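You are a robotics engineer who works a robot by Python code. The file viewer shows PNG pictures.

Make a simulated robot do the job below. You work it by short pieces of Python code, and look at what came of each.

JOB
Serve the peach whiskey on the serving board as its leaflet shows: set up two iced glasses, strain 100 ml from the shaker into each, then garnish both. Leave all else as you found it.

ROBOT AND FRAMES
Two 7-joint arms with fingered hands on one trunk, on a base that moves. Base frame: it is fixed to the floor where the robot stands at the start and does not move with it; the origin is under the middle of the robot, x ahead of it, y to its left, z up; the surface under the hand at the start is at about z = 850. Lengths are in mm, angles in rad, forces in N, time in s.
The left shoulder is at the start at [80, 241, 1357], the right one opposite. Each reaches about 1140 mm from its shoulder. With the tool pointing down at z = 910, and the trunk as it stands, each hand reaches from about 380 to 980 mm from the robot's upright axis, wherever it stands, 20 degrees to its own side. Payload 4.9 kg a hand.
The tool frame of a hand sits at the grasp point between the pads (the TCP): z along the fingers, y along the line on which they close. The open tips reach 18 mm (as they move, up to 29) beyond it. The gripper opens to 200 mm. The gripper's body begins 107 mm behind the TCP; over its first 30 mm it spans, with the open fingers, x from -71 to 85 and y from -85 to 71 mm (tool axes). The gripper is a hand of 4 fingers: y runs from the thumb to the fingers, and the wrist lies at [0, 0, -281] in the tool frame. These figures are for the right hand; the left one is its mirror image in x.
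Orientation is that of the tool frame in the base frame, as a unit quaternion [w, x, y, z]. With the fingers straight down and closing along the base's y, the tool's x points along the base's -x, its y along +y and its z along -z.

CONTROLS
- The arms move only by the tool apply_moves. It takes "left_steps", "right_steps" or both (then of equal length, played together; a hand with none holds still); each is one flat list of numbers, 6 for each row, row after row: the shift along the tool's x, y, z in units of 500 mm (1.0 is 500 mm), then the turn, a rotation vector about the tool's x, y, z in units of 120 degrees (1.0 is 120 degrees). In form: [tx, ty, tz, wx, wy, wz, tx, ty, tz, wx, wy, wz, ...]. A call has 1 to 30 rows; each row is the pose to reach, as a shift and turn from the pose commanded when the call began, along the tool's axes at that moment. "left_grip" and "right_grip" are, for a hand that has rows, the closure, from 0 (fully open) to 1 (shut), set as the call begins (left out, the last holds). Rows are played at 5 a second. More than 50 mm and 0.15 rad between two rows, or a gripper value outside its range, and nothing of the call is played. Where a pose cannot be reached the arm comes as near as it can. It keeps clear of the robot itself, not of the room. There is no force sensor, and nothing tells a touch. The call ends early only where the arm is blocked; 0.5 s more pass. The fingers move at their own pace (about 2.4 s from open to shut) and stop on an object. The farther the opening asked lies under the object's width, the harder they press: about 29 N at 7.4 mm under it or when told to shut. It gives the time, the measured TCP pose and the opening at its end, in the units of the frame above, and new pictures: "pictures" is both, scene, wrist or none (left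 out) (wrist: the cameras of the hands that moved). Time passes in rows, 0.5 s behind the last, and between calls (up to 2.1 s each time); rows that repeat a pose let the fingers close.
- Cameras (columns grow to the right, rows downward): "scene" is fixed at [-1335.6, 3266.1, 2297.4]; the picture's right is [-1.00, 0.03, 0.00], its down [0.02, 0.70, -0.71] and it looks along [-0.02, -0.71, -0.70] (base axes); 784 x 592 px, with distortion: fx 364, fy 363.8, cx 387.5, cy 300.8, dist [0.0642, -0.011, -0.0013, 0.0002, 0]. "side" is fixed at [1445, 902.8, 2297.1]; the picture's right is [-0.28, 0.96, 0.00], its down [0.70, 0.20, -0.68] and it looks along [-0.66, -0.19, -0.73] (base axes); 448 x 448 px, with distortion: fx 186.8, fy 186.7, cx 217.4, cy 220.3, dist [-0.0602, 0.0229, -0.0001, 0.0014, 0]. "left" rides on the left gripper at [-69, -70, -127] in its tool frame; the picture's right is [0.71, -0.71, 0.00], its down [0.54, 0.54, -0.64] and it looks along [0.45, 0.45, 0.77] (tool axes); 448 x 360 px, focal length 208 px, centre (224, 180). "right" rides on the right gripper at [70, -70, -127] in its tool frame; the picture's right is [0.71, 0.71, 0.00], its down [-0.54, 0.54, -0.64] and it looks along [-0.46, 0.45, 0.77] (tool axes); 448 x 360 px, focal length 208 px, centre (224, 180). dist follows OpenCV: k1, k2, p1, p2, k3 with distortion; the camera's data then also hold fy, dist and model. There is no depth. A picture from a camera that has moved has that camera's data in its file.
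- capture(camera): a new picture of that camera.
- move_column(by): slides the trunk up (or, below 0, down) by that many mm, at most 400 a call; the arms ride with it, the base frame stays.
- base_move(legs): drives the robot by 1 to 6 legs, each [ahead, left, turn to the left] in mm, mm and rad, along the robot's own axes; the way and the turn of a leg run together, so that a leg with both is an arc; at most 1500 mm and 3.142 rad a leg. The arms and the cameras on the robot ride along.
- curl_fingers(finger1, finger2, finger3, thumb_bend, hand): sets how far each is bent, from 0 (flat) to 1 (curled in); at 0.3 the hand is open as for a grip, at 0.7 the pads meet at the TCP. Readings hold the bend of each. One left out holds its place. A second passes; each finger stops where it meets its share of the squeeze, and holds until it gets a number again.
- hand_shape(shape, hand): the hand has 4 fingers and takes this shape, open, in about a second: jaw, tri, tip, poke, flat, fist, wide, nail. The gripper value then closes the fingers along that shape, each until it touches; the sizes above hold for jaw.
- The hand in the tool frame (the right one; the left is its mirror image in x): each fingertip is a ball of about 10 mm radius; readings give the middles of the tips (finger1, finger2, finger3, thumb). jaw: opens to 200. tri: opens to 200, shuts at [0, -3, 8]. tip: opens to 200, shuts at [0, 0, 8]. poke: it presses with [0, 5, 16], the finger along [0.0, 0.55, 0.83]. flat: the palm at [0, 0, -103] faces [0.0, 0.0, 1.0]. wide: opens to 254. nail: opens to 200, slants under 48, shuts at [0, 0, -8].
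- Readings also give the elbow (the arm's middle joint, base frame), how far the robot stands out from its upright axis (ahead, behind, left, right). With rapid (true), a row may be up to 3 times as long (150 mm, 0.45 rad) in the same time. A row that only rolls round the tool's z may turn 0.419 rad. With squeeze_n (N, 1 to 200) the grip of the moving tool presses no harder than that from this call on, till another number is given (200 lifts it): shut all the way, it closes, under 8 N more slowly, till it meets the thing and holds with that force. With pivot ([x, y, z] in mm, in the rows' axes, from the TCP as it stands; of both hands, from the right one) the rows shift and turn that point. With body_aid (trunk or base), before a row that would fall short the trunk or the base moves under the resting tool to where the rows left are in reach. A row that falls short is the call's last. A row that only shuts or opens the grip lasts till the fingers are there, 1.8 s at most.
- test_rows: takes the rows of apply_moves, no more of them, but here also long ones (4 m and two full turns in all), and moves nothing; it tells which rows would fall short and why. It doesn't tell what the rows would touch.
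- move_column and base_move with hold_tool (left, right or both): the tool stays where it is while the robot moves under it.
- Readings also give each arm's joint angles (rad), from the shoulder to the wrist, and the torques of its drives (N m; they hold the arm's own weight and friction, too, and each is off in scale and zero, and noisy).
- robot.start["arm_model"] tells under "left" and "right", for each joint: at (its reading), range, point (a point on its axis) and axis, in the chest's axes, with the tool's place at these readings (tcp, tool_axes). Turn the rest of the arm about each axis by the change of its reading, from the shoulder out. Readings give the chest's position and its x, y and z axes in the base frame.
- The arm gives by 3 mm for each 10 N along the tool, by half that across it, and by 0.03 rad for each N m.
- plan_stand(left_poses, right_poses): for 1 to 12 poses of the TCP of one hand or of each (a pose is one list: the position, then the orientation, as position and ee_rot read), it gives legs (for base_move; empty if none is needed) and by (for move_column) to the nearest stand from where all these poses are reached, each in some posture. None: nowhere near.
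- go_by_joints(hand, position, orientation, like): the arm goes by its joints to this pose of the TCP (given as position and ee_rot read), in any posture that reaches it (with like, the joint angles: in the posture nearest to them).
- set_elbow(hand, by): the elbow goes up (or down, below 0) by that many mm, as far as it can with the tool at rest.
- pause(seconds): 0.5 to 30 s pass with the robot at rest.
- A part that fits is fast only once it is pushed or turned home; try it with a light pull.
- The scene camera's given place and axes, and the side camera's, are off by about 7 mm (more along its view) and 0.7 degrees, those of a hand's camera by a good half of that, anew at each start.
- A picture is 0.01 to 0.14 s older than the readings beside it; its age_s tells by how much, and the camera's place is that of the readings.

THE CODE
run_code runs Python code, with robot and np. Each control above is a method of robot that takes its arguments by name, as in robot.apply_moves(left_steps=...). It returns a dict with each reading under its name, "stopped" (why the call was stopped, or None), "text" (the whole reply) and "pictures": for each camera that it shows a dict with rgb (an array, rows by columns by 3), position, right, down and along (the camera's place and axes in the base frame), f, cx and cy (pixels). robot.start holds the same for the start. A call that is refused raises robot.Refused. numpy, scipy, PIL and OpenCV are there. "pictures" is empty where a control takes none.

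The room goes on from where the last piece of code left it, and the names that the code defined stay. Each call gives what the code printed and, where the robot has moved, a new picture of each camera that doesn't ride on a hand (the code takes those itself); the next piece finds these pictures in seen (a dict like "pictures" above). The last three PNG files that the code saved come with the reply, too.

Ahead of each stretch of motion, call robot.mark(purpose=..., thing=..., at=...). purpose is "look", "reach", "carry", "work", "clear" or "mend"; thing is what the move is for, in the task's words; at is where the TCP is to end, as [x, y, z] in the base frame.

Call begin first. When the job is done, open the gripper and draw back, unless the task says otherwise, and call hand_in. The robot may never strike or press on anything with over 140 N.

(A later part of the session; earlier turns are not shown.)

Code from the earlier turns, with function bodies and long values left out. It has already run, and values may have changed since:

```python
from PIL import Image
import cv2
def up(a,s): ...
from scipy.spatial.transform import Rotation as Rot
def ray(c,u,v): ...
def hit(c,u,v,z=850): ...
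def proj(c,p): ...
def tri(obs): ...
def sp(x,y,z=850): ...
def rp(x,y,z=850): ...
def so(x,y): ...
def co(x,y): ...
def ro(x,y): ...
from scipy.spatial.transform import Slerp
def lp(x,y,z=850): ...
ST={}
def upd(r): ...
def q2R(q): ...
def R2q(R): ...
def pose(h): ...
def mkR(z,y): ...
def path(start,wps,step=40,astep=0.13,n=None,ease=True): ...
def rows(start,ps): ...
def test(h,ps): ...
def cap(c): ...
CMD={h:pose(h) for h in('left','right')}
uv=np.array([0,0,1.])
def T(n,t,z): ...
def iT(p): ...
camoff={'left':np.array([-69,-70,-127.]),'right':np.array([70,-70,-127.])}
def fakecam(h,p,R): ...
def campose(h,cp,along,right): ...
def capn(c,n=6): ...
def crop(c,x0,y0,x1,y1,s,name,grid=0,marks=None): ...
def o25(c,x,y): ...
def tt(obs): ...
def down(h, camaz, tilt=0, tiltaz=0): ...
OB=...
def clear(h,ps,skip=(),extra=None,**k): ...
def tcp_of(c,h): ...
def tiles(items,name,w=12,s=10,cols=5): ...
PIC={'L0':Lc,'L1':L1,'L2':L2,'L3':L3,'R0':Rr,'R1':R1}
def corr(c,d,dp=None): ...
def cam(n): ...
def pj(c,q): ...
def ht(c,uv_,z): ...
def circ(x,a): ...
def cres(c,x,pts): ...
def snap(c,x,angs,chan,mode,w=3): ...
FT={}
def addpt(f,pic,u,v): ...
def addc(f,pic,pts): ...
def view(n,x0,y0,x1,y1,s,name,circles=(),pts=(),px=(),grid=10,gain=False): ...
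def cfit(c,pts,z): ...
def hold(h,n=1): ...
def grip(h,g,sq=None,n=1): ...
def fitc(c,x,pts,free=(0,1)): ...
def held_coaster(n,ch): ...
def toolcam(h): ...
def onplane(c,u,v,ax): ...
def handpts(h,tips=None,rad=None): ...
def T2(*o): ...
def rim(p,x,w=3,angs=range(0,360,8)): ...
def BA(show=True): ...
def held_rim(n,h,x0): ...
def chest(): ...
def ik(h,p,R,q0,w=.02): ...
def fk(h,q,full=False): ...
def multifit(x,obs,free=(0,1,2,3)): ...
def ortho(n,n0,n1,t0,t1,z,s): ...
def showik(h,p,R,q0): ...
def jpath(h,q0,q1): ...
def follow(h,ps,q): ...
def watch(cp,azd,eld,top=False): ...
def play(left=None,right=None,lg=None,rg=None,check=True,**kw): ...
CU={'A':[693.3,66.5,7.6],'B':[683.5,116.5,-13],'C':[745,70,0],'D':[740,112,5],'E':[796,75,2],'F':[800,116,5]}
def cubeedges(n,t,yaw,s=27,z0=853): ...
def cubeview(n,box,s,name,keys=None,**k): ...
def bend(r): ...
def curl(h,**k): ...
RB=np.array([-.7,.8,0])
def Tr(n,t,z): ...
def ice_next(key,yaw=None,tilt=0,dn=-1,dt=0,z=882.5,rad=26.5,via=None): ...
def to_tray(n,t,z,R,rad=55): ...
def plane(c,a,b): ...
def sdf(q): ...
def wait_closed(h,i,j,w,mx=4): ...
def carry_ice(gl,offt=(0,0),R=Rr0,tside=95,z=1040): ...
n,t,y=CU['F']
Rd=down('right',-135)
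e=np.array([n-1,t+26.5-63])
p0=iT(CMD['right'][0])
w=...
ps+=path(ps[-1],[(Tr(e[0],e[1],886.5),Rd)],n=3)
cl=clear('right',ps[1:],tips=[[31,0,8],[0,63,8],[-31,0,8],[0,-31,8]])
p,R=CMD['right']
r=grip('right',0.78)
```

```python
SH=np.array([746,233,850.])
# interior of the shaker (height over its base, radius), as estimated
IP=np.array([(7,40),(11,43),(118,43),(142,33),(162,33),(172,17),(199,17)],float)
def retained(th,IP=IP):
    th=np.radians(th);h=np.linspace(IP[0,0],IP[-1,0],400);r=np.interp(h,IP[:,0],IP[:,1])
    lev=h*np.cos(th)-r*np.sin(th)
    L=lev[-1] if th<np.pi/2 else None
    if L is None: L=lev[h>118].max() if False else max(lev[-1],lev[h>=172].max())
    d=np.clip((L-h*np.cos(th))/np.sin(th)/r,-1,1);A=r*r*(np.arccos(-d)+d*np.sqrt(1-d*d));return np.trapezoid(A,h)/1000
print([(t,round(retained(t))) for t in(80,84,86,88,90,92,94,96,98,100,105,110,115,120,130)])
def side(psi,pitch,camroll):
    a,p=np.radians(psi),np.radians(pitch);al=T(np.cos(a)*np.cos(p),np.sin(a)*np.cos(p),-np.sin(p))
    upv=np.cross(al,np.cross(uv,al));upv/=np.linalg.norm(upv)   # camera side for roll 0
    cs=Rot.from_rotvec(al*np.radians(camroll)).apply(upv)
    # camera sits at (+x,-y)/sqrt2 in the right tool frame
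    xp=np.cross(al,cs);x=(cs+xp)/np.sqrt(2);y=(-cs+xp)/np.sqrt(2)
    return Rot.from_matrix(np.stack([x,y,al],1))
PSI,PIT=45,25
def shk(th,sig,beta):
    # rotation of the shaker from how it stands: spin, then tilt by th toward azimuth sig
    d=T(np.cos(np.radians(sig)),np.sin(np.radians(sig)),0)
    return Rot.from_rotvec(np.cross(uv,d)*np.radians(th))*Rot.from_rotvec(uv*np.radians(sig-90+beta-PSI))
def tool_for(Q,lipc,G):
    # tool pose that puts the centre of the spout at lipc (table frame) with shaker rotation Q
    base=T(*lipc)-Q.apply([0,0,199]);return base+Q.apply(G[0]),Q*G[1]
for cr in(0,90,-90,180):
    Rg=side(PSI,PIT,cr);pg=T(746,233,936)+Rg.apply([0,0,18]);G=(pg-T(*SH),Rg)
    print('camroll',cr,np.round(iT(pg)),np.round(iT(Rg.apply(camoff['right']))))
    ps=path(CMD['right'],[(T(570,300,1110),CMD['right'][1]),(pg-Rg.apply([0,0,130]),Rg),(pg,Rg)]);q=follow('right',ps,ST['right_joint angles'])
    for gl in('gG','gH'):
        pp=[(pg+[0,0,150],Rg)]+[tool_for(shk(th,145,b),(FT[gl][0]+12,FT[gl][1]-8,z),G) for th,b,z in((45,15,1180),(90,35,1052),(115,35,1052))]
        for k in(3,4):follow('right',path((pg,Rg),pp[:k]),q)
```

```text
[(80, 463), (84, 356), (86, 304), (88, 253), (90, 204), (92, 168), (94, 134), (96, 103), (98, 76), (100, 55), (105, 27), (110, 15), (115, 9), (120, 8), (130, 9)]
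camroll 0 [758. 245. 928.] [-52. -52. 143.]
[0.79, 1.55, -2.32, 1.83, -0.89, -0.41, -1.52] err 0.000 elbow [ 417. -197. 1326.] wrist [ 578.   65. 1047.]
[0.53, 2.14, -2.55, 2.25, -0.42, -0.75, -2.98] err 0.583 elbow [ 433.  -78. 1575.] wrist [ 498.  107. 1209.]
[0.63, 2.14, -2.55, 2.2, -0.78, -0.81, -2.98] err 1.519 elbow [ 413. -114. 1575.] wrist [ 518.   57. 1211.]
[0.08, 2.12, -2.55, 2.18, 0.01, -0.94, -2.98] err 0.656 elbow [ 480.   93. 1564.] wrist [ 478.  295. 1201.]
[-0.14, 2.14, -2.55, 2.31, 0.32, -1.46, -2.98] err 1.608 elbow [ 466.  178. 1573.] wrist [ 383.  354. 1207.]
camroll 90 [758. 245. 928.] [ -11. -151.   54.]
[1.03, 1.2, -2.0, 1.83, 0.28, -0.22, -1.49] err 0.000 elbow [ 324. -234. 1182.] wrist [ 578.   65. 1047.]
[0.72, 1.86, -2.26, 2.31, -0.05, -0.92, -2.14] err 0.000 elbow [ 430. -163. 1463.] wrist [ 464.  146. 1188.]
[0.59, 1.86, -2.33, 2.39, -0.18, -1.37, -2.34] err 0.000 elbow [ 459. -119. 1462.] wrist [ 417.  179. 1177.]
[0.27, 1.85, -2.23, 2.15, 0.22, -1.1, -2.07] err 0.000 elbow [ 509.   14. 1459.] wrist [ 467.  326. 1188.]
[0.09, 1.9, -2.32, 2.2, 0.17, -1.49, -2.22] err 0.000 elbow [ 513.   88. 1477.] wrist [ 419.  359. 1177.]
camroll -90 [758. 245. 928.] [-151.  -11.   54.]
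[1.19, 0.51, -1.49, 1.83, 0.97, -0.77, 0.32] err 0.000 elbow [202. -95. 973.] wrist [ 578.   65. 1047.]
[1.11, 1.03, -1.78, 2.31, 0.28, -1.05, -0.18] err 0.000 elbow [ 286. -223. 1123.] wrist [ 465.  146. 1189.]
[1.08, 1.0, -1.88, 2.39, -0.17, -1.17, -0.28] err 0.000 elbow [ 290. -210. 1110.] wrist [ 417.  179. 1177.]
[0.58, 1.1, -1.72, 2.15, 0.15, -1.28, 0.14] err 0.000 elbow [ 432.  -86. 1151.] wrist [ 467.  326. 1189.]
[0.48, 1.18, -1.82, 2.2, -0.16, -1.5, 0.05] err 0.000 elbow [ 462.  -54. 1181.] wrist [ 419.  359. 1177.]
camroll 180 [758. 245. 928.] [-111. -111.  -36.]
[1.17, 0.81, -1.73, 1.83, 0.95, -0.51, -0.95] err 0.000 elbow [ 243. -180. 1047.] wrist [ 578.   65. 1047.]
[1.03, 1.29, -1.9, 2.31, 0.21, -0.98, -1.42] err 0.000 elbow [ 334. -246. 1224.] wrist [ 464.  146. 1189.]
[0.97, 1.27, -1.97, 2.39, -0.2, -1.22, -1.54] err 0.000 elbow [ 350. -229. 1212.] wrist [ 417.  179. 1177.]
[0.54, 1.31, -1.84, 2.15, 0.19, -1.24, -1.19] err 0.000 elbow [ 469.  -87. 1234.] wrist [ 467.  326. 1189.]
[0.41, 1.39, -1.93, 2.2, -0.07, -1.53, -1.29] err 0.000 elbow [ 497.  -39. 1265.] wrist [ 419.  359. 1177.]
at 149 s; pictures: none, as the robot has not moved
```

```python
PSI,PIT=40,25
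Rg=side(PSI,PIT,90);pg=T(746,233,935)+Rg.apply([0,0,16]);G=(pg-T(*SH),Rg)
def shakerpts(G):
    o=[(h,r) for h,r in((45,46),(60,46),(80,46),(100,46),(125,42),(150,35),(180,19))]
    P_=[[*G[1].inv().apply(np.array([0,0,h])-G[0]),r] for h,r in o]
    for a in np.arange(10)*np.pi/5:
        for h,r in((8,38),(158,27),(192,11)):P_.append([*G[1].inv().apply(np.array([r*np.cos(a),r*np.sin(a),h])-G[0]),8])
    return np.array(P_)
R0=CMD['right'][1];S_=Slerp([0,1],Rot.concatenate([R0,Rg]))
pre=pg-Rg.apply([0,0,125])
ps=path(CMD['right'],[(T(569,490,1075),R0),(T(560,330,1150),S_(.35)),(T(590,150,1110),S_(.75)),(pre,Rg)],step=45)
print(len(ps),np.round(iT(pre)),clear('right',ps[1:],rad=92),test('right',ps+path(ps[-1],[(pg,Rg)])))
print(clear('right',path((pre,Rg),[(pg,Rg)],step=10),rad=90),clear('right',[(pg,Rg)],rad=68))
for gl in('gG','gH'):
    for sig,b in((145,35),(150,40),(135,35)):
        d=np.array([np.cos(np.radians(sig)),np.sin(np.radians(sig))])
        pp=[tool_for(shk(th,sig,b),(*(FT[gl][:2]-13*d),z),G) for th,z in((75,1085),(85,1060),(92,1052),(115,1050))]
        print(gl,sig,b,clear('right',pp,rad=68,skip=('shaker',)),clear('right',pp,rad=68,extra=shakerpts(G),skip=('shaker',)))
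```

```text
19 [670. 170. 981.] {'shaker': (35, 17), 'table': (59, 17), 'board': (44, 17)} right hand would fall short: row 12, 13, 14, 15 (row 12: joint 4 at its end (1 is at the shoulder); short by 10.0 mm and 0.035 rad; another posture of the arm reaches the last pose; with body_aid the robot looks for a place from which the rows are in reach)
right fingertips at the last pose, as now bent (base frame): [[779.0, -189.0, 906.0], [771.0, -146.0, 906.0], [789.0, -143.0, 945.0], [797.0, -186.0, 945.0]]
{'shaker': (2, 13), 'table': (7, 13), 'board': (14, 6), 'straw1': (16, 13), 'mint': (16, 13), 'straw2': (33, 13), 'rack': (42, 13)} {'shaker': (-8, 0), 'straw1': (29, 0), 'straw2': (39, 0), 'mint': (27, 0), 'table': (19, 0), 'board': (30, 0), 'rack': (49, 0), 'leaflet': (59, 0)}
gG 145 35 {'glassG': (14, 0)} {'glassG': (14, 2)}
gG 150 40 {'glassG': (17, 0)} {'glassG': (14, 2)}
gG 135 35 {'glassG': (14, 0)} {'glassG': (14, 2)}
gH 145 35 {'mint': (18, 0), 'glassH': (14, 0), 'glassG': (34, 1)} {'mint': (16, 0), 'glassH': (13, 2), 'glassG': (34, 1)}
gH 150 40 {'mint': (20, 0), 'glassH': (17, 0), 'glassG': (45, 2)} {'mint': (17, 0), 'glassH': (13, 2), 'glassG': (45, 2)}
gH 135 35 {'mint': (18, 0), 'glassH': (14, 0), 'glassG': (14, 0)} {'mint': (16, 0), 'glassH': (14, 2), 'glassG': (14, 0)}
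at 149 s; pictures: scene, side
```

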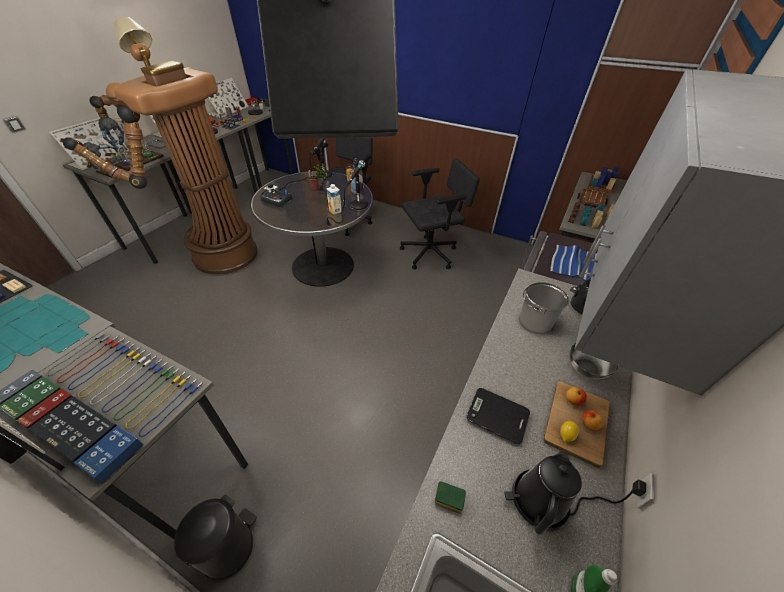

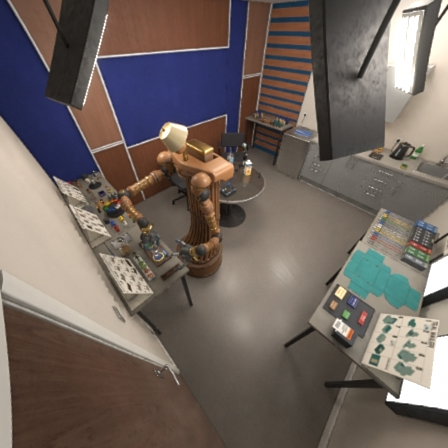

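```python
OB['shaker']=(746,233,46,985);OB['cap']=(746,233,37,1022);OB['neck']=(746,233,19,1050)
ps=path(CMD['right'],[(T(569,490,1075),R0),(T(590,330,1140),S_(.2)),(T(635,180,1110),S_(.55)),(T(660,150,1030),S_(.85)),(pre,Rg)],step=45)
cl=clear('right',ps[1:],rad=92);tx=test('right',ps+path(ps[-1],[(pg,Rg)]));print(len(ps),cl,tx)
assert tx.startswith('every') and min(v[0] for v in cl.values())>10
robot.mark(purpose="reach",thing="the shaker",at=list(pg))
r=play(right=ps,rg=0.2)
PIC['R29']=capn('right',4);PIC['L27']=capn('left',4)
prof=[(851,42),(858,45.5),(896.5,42.5),(968,45.5),(992,35),(1012,35),(1022,18.4),(1049,18.4)]
view('R29',60,20,400,300,4,'a.png',circles=[np.r_[746,233,z,r] for z,r in prof])
view('R29',60,20,400,300,4,'b.png',grid=0)
```

```text
19 {'neck': (57, 15), 'cap': (46, 17), 'board': (44, 17), 'shaker': (59, 17), 'table': (59, 17)} every row is in reach
right fingertips at the last pose, as now bent (base frame): [[779.0, -189.0, 906.0], [771.0, -146.0, 906.0], [789.0, -143.0, 945.0], [797.0, -186.0, 945.0]]
right t 153.3 pos [ 664.6 -187.4  981.3] err [-0.7  1.   0.2] rot err 0.005 open 157.0 q [1.323, 1.253, -2.053, 2.171, 0.239, -0.367, -1.478] elbow [35.7, -372.9, 1200.8]
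at 153 s; pictures: scene, side, a.png, b.png
```

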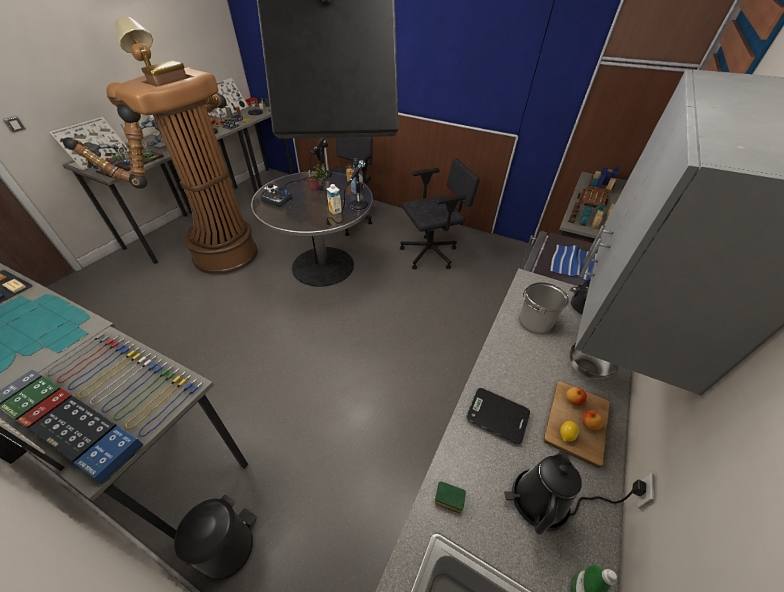

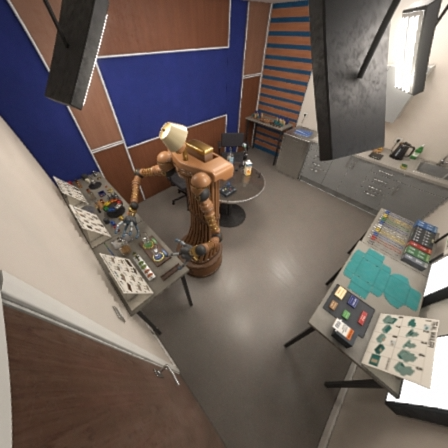

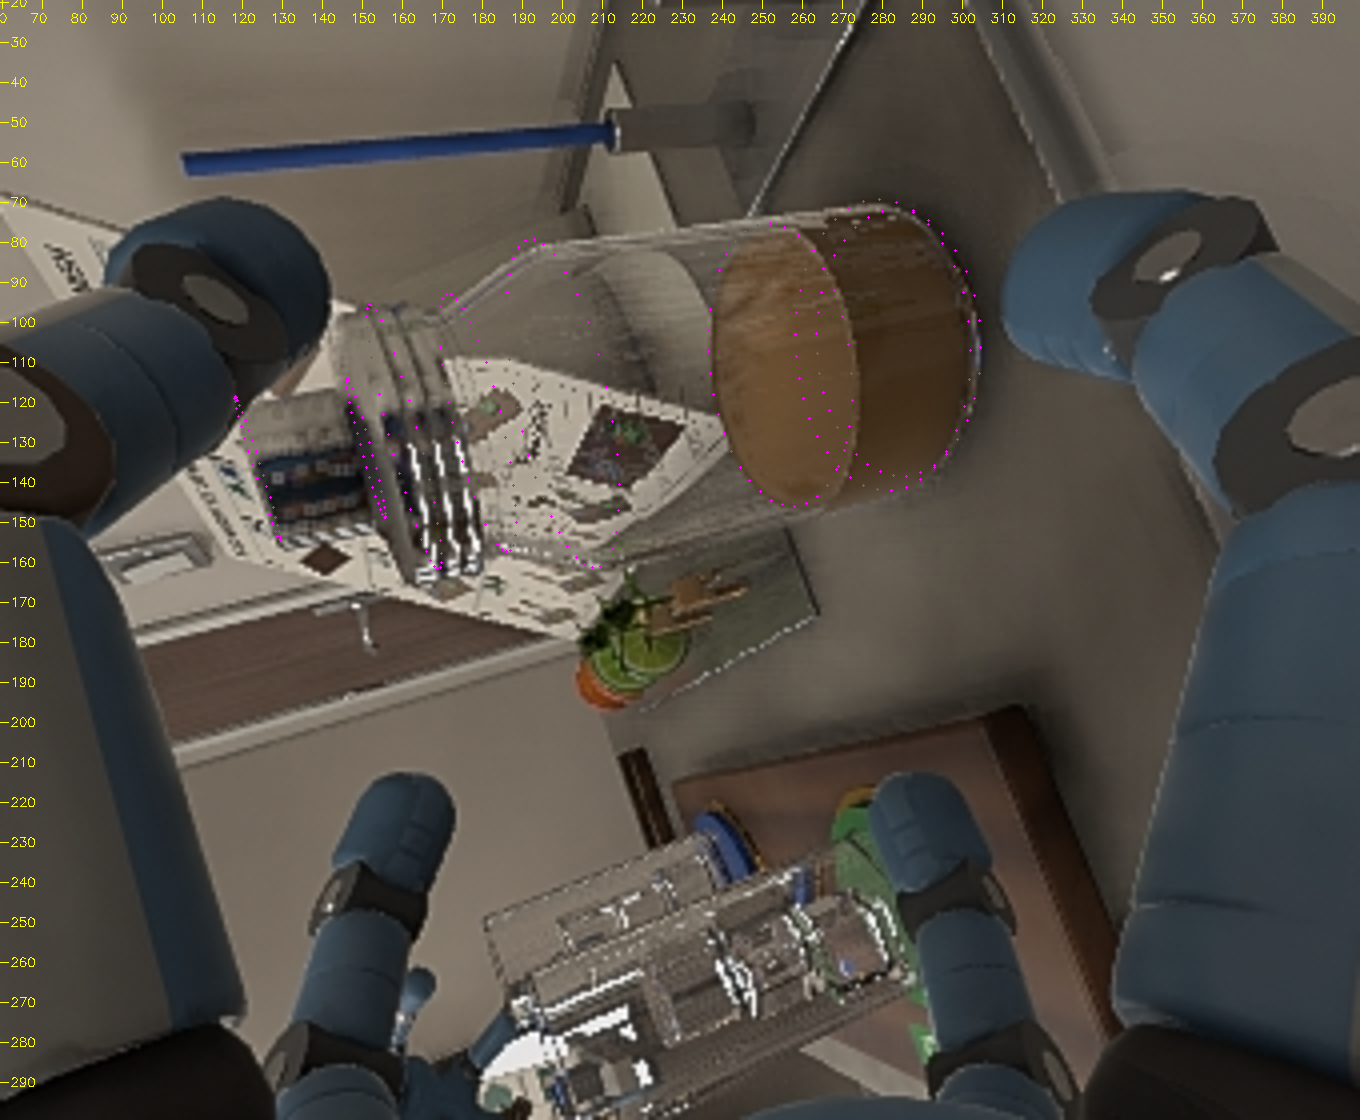

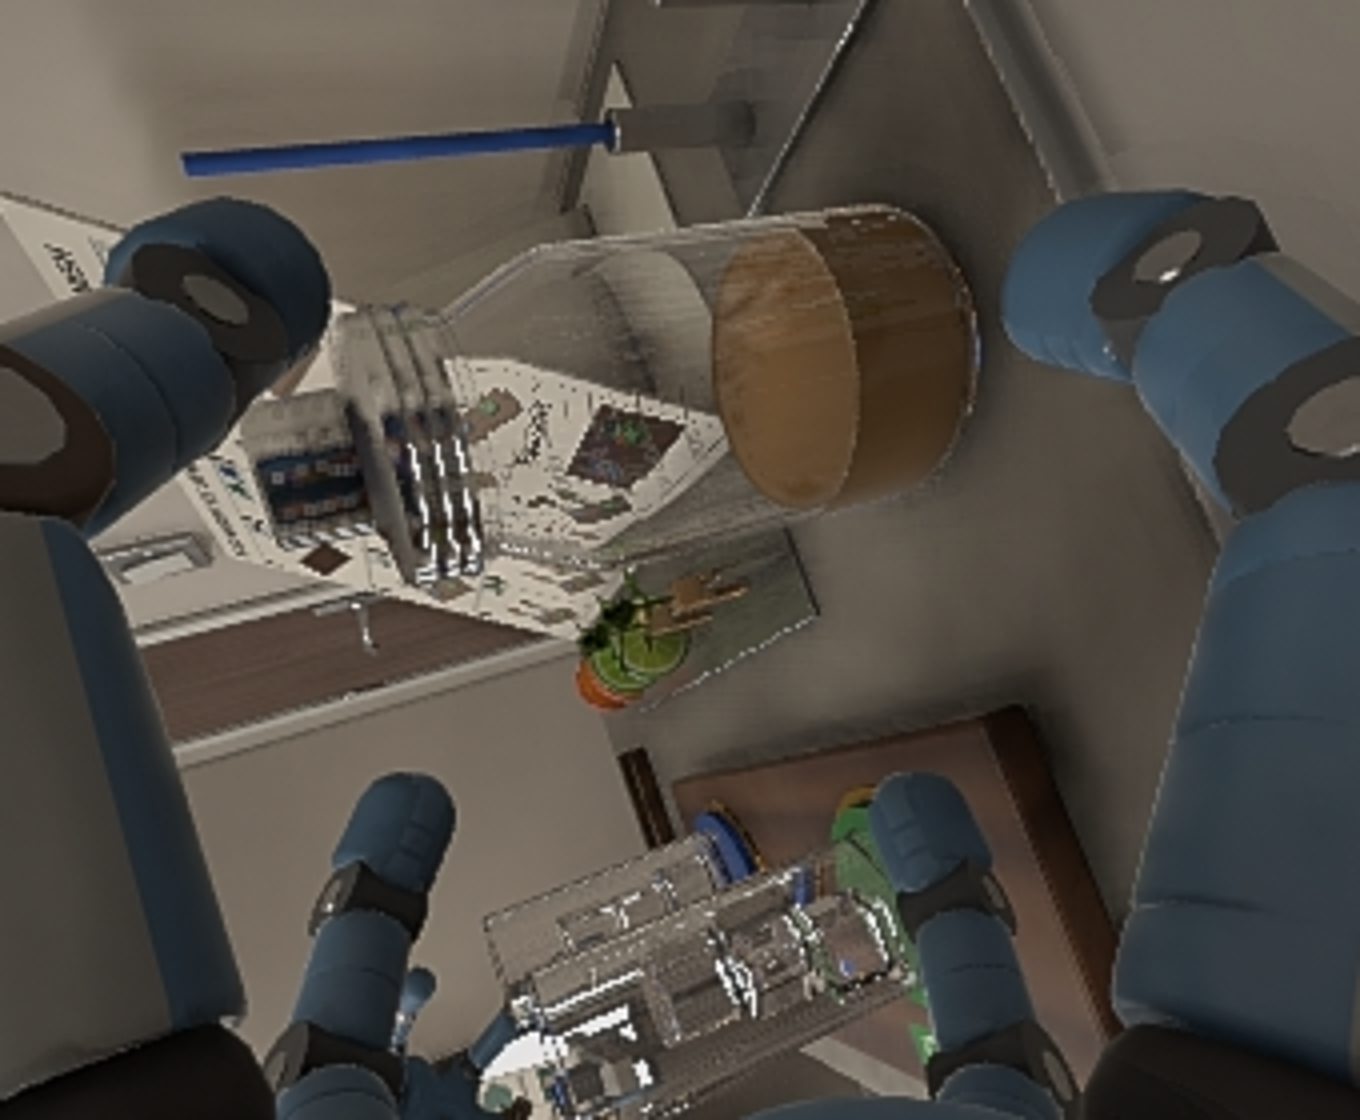

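```python
AMB=[1,0,-1]
c=cam('R29');x=np.array([746,233,896.5,42.5])
a0=np.degrees(np.arctan2(*(iT(c['position'])[:2]-x[:2])[::-1]));print(a0)
near=snap(c,x,a0+np.arange(-70,71,8),[1,1,1],'fall',3);far=snap(c,x,a0+180+np.arange(-60,61,8),AMB,'fall',3)
c2=cam('R2');a2=np.degrees(np.arctan2(*(iT(c2['position'])[:2]-x[:2])[::-1]))
near2=snap(c2,x,a2+np.arange(-70,71,8),[1,1,1],'fall',3);far2=snap(c2,x,a2+180+np.arange(-60,61,8),AMB,'fall',3)
print('top',multifit(x,[('R29',np.vstack([near,far])),('R2',np.vstack([near2,far2]))]))
print('top R29 only',multifit(x,[('R29',np.vstack([near,far]))],(2,3)))
view('R29',225,60,315,155,12,'a.png',px=np.vstack([near,far]),circles=[np.r_[746,233,855,41]])
PR=np.array([(0,41),(6,45),(115,44.7),(145,32),(146,35),(165,35),(172,18.4),(199,18.4)],float)
def sh_sdf(q):
    rr=np.hypot(q[:,0]-746,q[:,1]-233);hh=q[:,2]-850
    H=np.linspace(0,199,400);Rr_=np.interp(H,PR[:,0],PR[:,1])
    d=np.hypot(rr[:,None]-Rr_,hh[:,None]-H);i=d.argmin(1);return d.min(1)*np.sign(rr-Rr_[i]+1e-9),H[i],Rr_[i]
def contacts(pit,z,ahead):
    R=side(PSI,pit,90);al=iT(R.apply([0,0,1]));fw=al[:2]/np.linalg.norm(al[:2]);p=T(*(np.r_[np.array([746,233])+fw*ahead,z]))
    o=[]
    for k,d in enumerate(([1,0],[0,1],[-1,0],[0,-1])):
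        for rad in np.arange(100,20,-.5):
            H=handpts('right',tips=[[d[0]*rad,d[1]*rad,8]])[:9];H=np.array([H[i]+(H[i+1]-H[i])*s for i in range(8) for s in(.25,.5,.75,1)])
            q=iT(p+R.apply(H[:,:3]));dd,hh,rr=sh_sdf(q);j=(dd-H[:,3]).argmin()
            if dd[j]-H[j,3]<0:
                v=q[j,:2]-[746,233];o.append((float(rad),int(j),round(float(hh[j])),round(float(np.degrees(np.arcsin(v@fw/np.linalg.norm(v)))))));break
    print(pit,z,ahead,o,{k:v[0] for k,v in clear('right',[(p,R)],rad=88,skip=('shaker','cap','neck')).items() if v[0]<25})
for pit,z,ah in((25,928,14),(25,925,0),(15,926,0),(15,926,-5),(10,926,0),(10,926,-5),(10,926,8),(5,926,-3)):contacts(pit,z,ah)
```

```text
-114.69827577051781
top (array([745.2, 233. , 895.4,  43.4]), 0.6495310291882603)
top R29 only (array([746. , 233. , 895. ,  43.5]), 0.6555425361420383)
25 928 14 [(77.5, 31, 25, -2), (77.5, 31, 25, -2), (57.0, 28, 115, 39), (57.0, 28, 115, 39)] {'straw1': 17, 'mint': 17, 'table': 8, 'board': 21}
25 925 0 [(74.5, 31, 24, -16), (74.5, 31, 24, -16), (67.0, 30, 115, 28), (67.0, 30, 115, 28)] {'straw1': 24, 'mint': 21, 'table': 5, 'board': 11}
15 926 0 [(77.0, 31, 21, -7), (77.0, 31, 21, -7), (69.0, 31, 117, 23), (69.0, 31, 117, 23)] {'table': 1, 'board': 10}
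15 926 -5 [(76.0, 31, 22, -12), (76.0, 31, 22, -12), (70.5, 31, 118, 17), (70.5, 31, 118, 17)] {'table': 1, 'board': 6}
10 926 0 [(77.5, 31, 20, -2), (77.5, 31, 20, -2), (69.5, 31, 119, 18), (69.5, 31, 119, 18)] {'table': -2, 'board': 11}
10 926 -5 [(77.0, 31, 21, -7), (77.0, 31, 21, -7), (71.0, 31, 120, 13), (71.0, 31, 120, 13)] {'table': -2, 'board': 8}
10 926 8 [(77.0, 31, 21, 7), (77.0, 31, 21, 7), (66.5, 31, 117, 27), (66.5, 31, 117, 27)] {'table': -2, 'board': 14}
5 926 -3 [(77.5, 31, 20, 0), (77.5, 31, 20, 0), (71.0, 31, 122, 11), (71.0, 31, 122, 11)] {'table': -4, 'board': 9}
at 153 s; pictures: a.png
```

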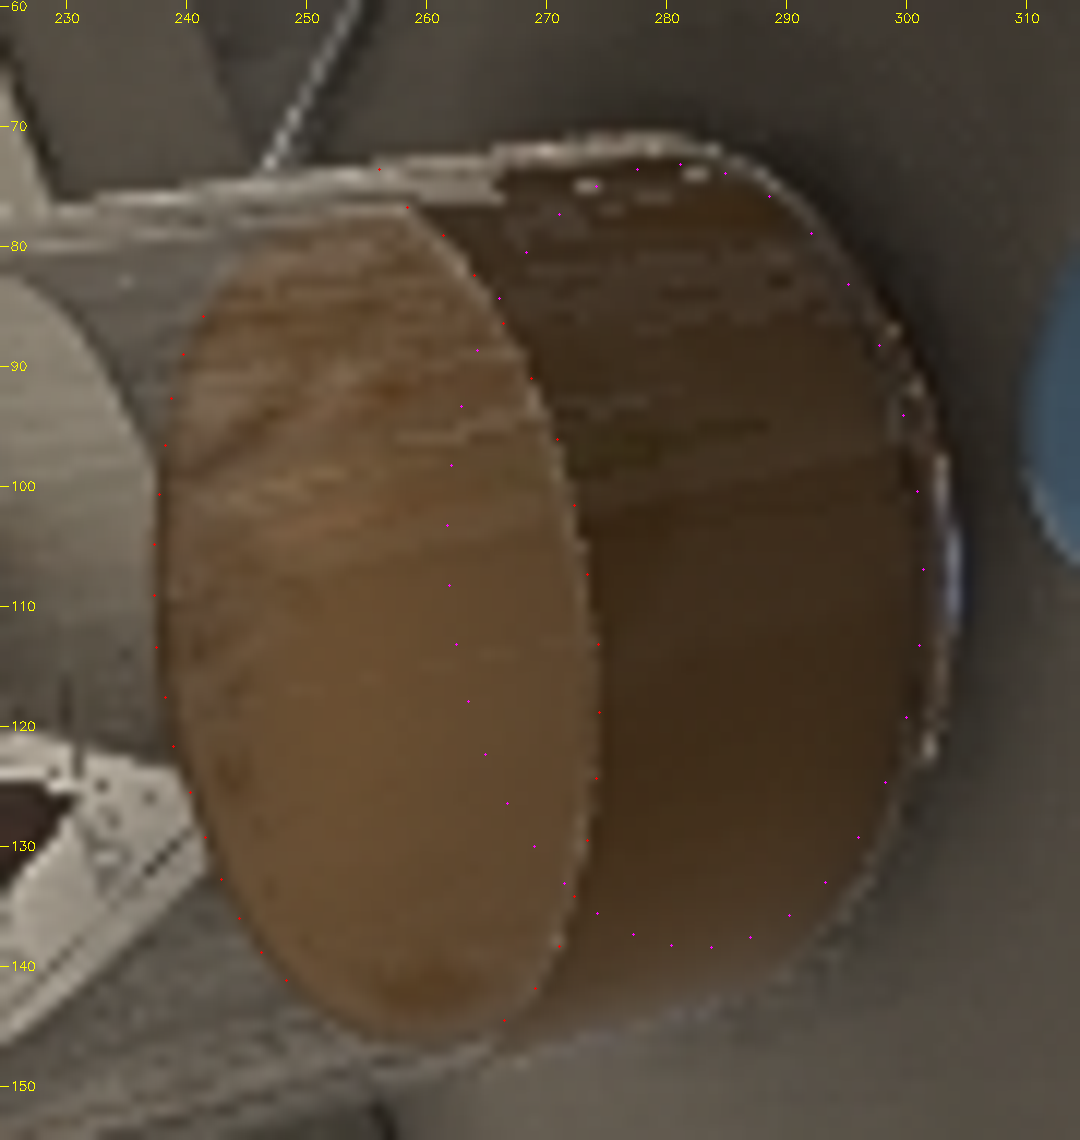

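```python
PSI,PIT=46,14
contacts(PIT,933,-3)
Rg=side(PSI,PIT,90);fw=T(np.cos(np.radians(PSI)),np.sin(np.radians(PSI)),0)
pg=T(745.7,233,933)-3*fw-T(*RB)
ps=path(CMD['right'],[(pg-fw*60+[0,0,14],Rg),(pg,Rg)],step=16)
cl=clear('right',ps,rad=87);print(len(ps),cl,test('right',ps))
assert min(v[0] for v in cl.values())>2
robot.mark(purpose="reach",thing="the shaker",at=list(pg))
r=play(right=ps,rg=0.22);print(r['right_fingertips'],iT(r['right_position']))
PIC['R30']=capn('right',3)
prof=[(851,42),(856,45),(895.5,43),(965,44.7),(995,32),(1012,35),(1022,18.4),(1049,18.4)]
view('R30',0,0,448,360,3,'a.png',grid=20,circles=[np.r_[745.7,233,z,r] for z,r in prof])
```

```text
14 933 -3 [(76.5, 31, 28, -9), (76.5, 31, 28, -9), (67.0, 31, 123, 19), (67.0, 31, 123, 19)] {'table': 7, 'board': 13}
8 {'shaker': (5, 5), 'cap': (12, 5), 'neck': (30, 5), 'table': (8, 7), 'board': (12, 3), 'straw1': (30, 7), 'mint': (34, 7), 'rack': (52, 7), 'straw2': (55, 7)} every row is in reach
right fingertips at the last pose, as now bent (base frame): [[770.0, -235.0, 870.0], [735.0, -113.0, 871.0], [764.0, -104.0, 993.0], [799.0, -226.0, 994.0]]
right t 155.4 pos [ 759.9 -172.2  933.7] err [0.3 0.7 0.7] rot err 0.003 open 156.6 q [1.169, 1.026, -1.986, 1.822, 0.112, -0.056, -1.534] elbow [105.3, -334.5, 1113.9]
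[[88.4, 0.6, 8.0], [-0.7, 87.5, 7.7], [-88.3, -0.4, 7.6], [-0.5, -87.2, 7.9]] [744.2 230.8 933.7]
at 155 s; pictures: scene, side, a.png
```

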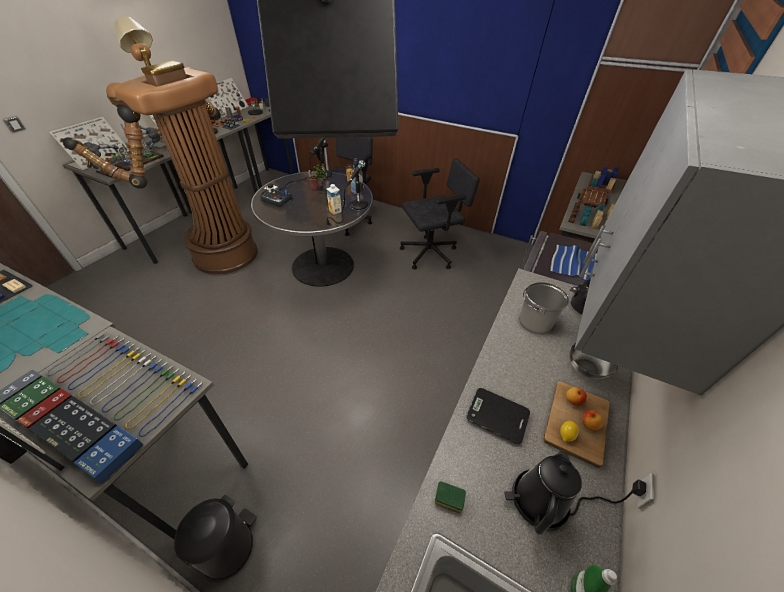

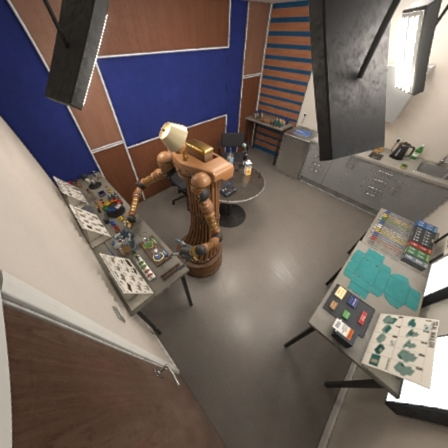

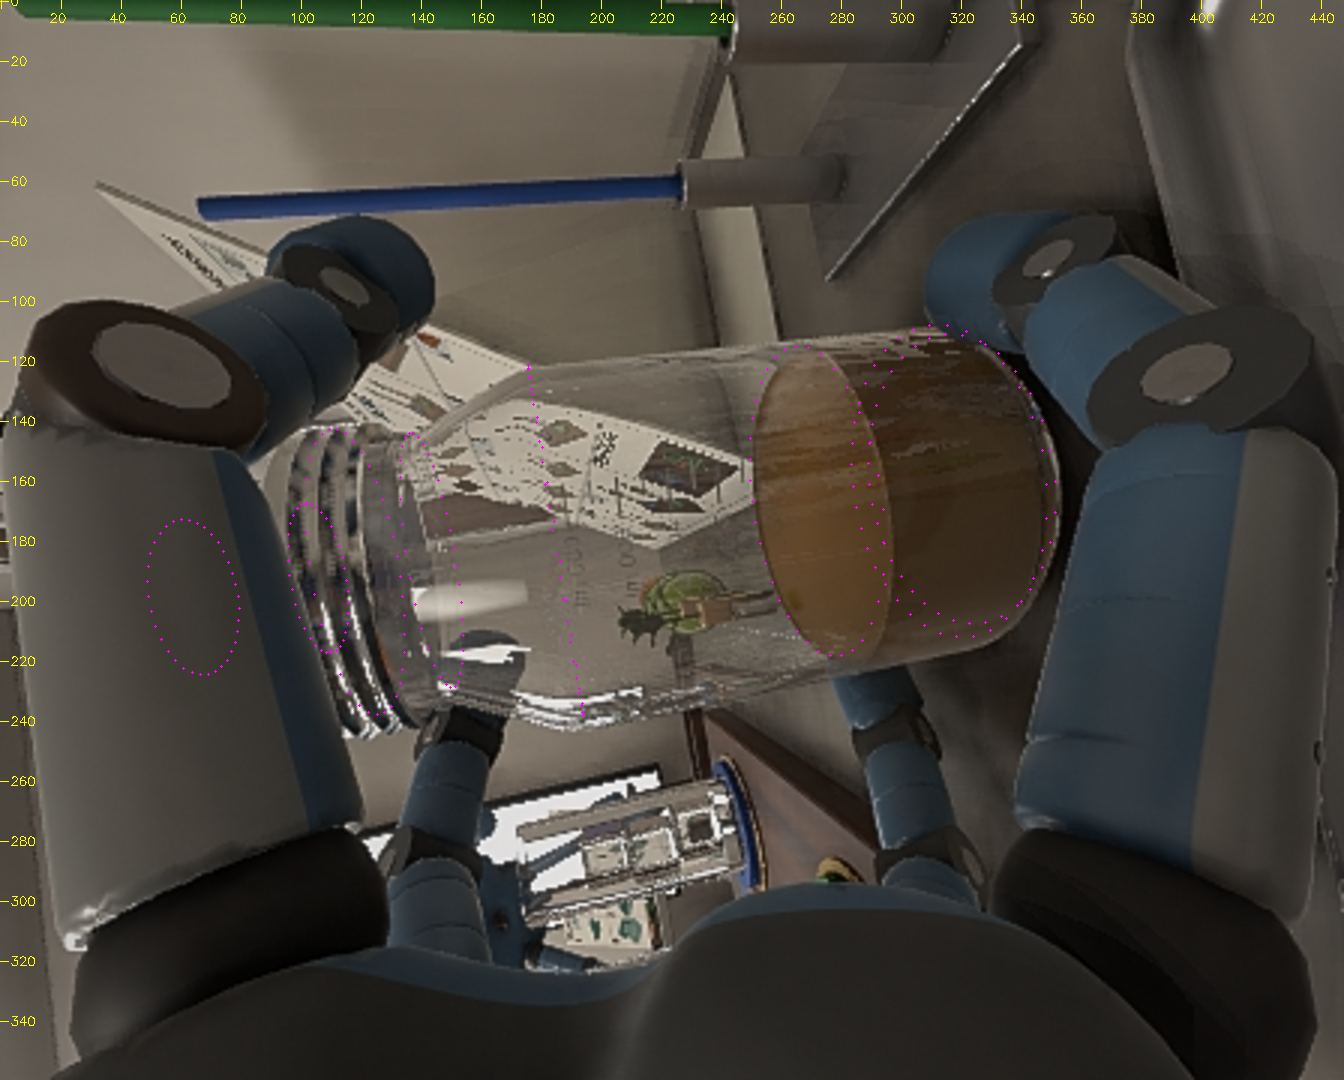

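```python
c=cam('R30')
def unwrap(c,cx,cy,r,a0,a1,z0,z1,s=5,Q=None):
    zz,aa=np.meshgrid(np.arange(z1,z0,-1/s),np.radians(np.arange(a1,a0,-np.degrees(1/s/r))),indexing='ij')
    uv_=pj(c,np.c_[cx+r*np.cos(aa.ravel()),cy+r*np.sin(aa.ravel()),zz.ravel()]).astype(np.float32)
    a=cv2.remap(c['rgb'],uv_[:,0].reshape(zz.shape),uv_[:,1].reshape(zz.shape),cv2.INTER_CUBIC)
    a=np.clip((a-25.)*2.0,0,255).astype(np.uint8)
    for z in range(int(z0//10*10+10),int(z1),10):
        Y_=int((z1-z)*s);cv2.line(a,(0,Y_),(10,Y_),(255,255,0),1);cv2.putText(a,str(z),(12,Y_+4),0,.4,(255,255,0),1)
    return a
a0=np.degrees(np.arctan2(*(iT(c['position'])[:2]-[745.7,233])[::-1]))
Image.fromarray(np.hstack([unwrap(c,745.7,233,44,a0+180-75,a0+180+75,848,985,6),unwrap(c,745.7,233,44,a0-70,a0+70,848,985,6)[:,::-1]])).save('b.png')
r=grip('right',1,200,n=1);print(r['right_fingertips'],r['right_bend'])
PIC['R31']=capn('right',3)
view('R31',0,0,448,360,3,'a.png',grid=20,circles=[np.r_[745.7,233,z,r] for z,r in prof])
```

```text
right t 158.1 pos [ 762.1 -171.3  935.8] err [2.5 1.6 2.8] rot err 0.006 open 108.9 q [1.166, 1.03, -1.984, 1.824, 0.115, -0.059, -1.531] elbow [109.3, -339.3, 1112.4]
[[69.6, -3.9, 8.4], [-5.4, 66.1, 7.4], [-59.3, 1.9, 7.0], [-0.1, -62.4, 6.8]] [0.46, 0.48, 0.5, 0.48]
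at 158 s; pictures: scene, side, b.png, a.png
```

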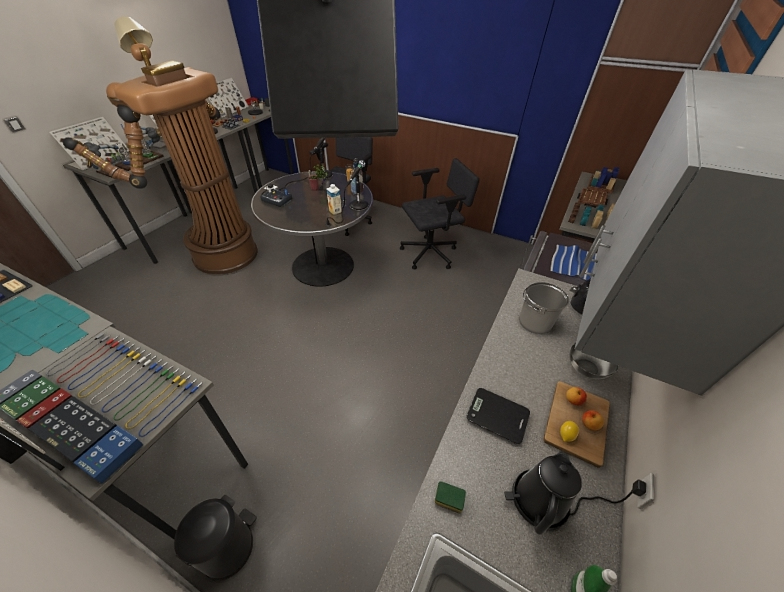

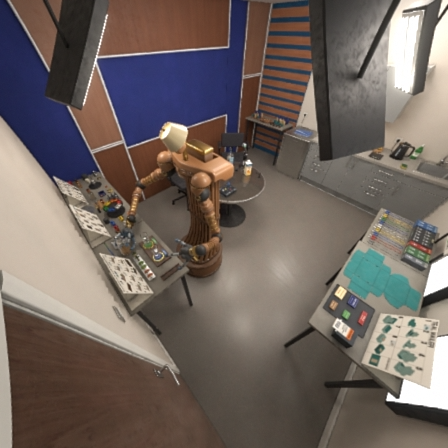

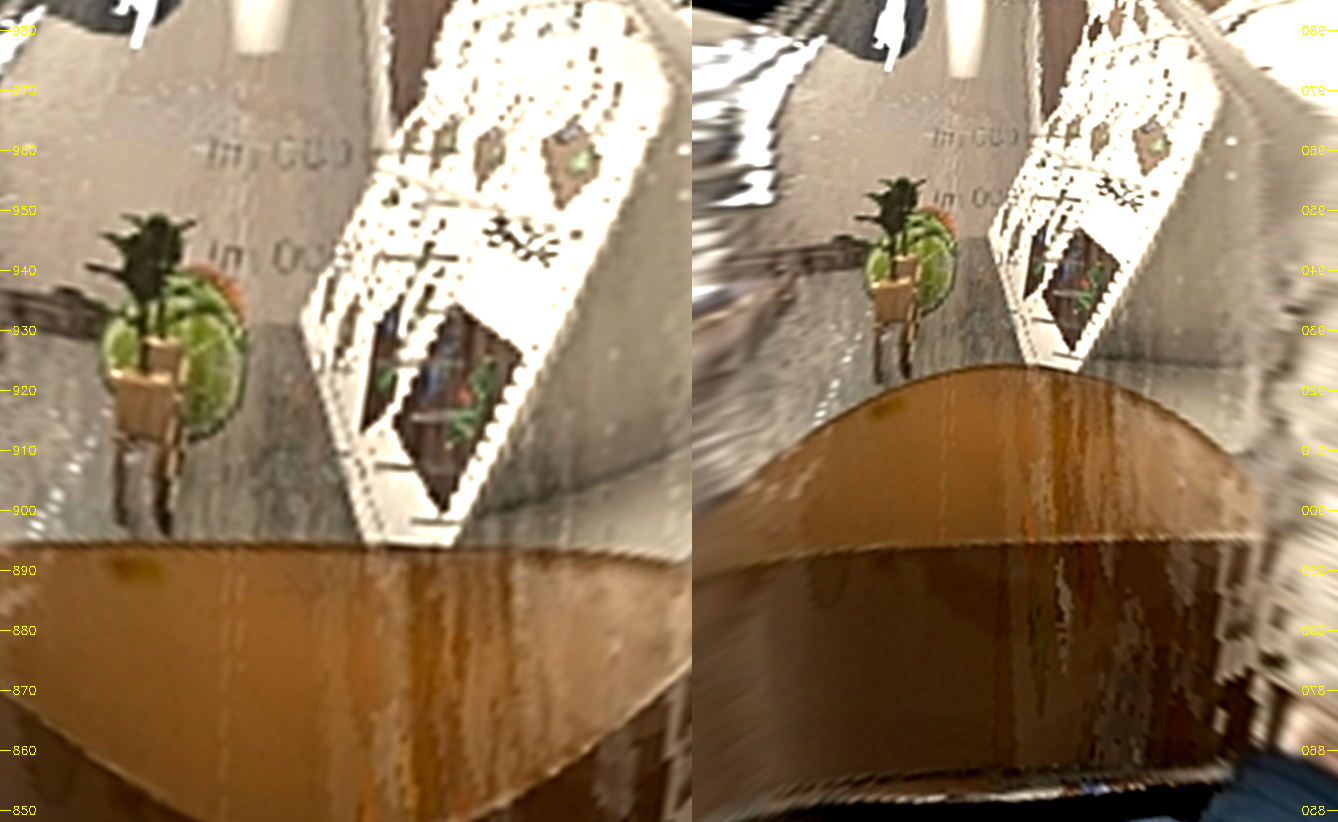

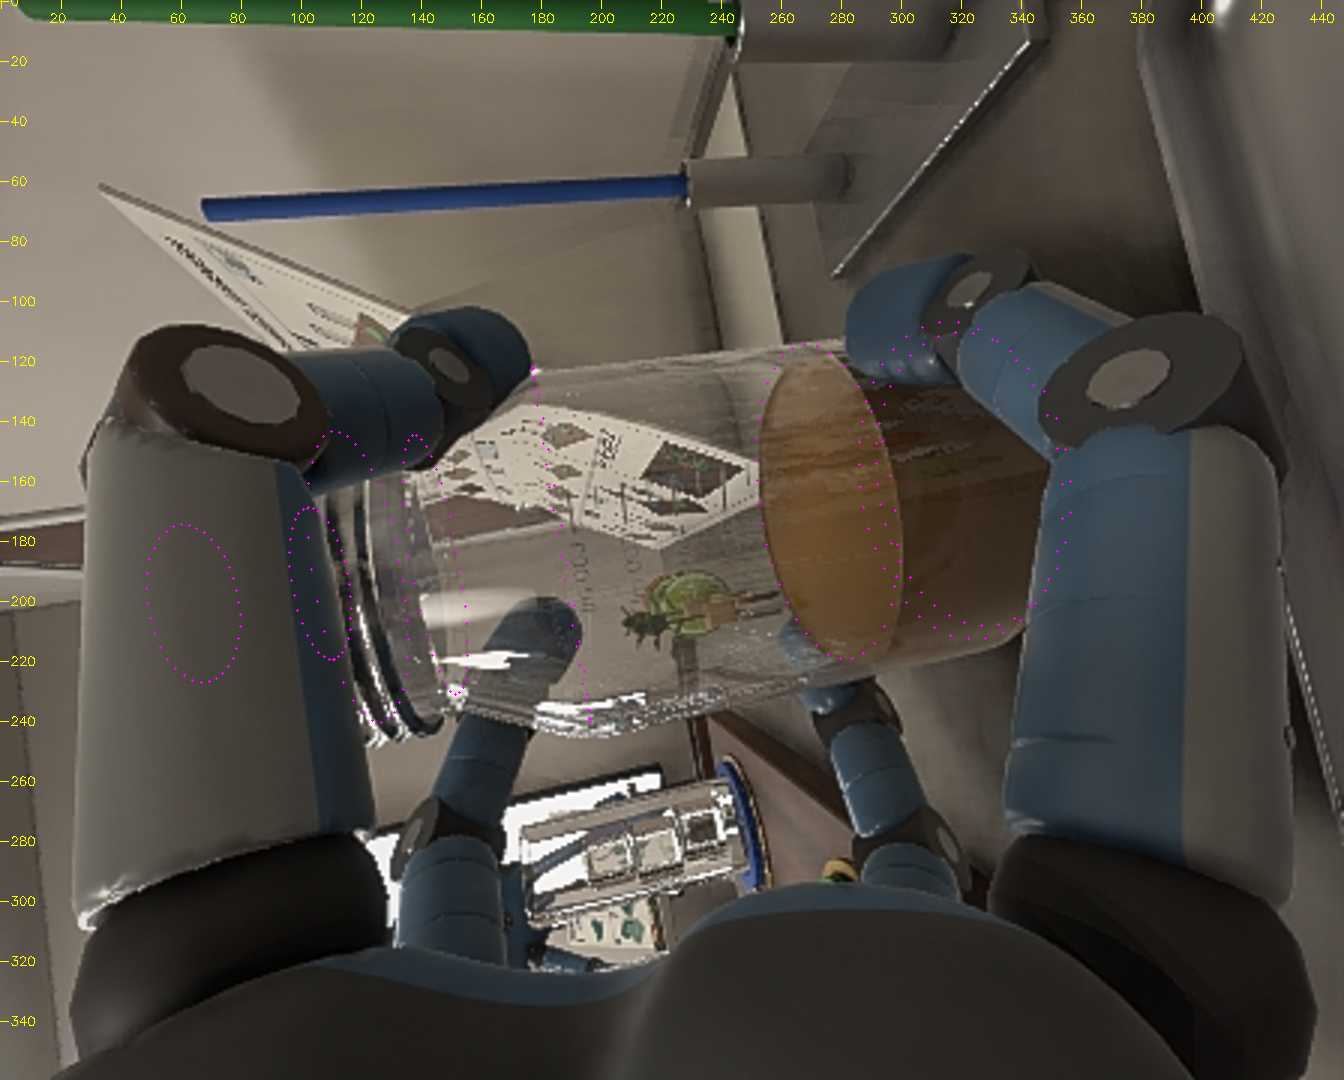

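```python
robot.mark(purpose="carry",thing="the shaker",at=list(pg+[0,0,150]))
r=play(right=path(CMD['right'],[(pg+[0,0,35],Rg)],n=4));print(r['right_fingertips'])
PIC['R32']=capn('right',3);PIC['L28']=capn('left',3)
d=iT(tcp_of(PIC['R32'],'right')[0])-iT(tcp_of(PIC['R31'],'right')[0]);print(d)
view('R32',0,0,448,360,3,'a.png',grid=20,circles=[np.r_[np.array([745.7,233,z])+d,r] for z,r in prof])
```

```text
right t 159.6 pos [ 759.3 -172.4  969.2] err [-0.3  0.5  1.2] rot err 0.005 open 108.3 q [1.168, 1.084, -1.967, 1.887, 0.133, -0.099, -1.501] elbow [105.6, -350.9, 1135.1]
[[71.8, -3.6, 8.0], [-2.8, 67.1, 8.4], [-58.1, 2.4, 6.3], [0.3, -59.9, 6.4]]
[-0.7 -2.6 32.9]
at 160 s; pictures: scene, side, a.png
```

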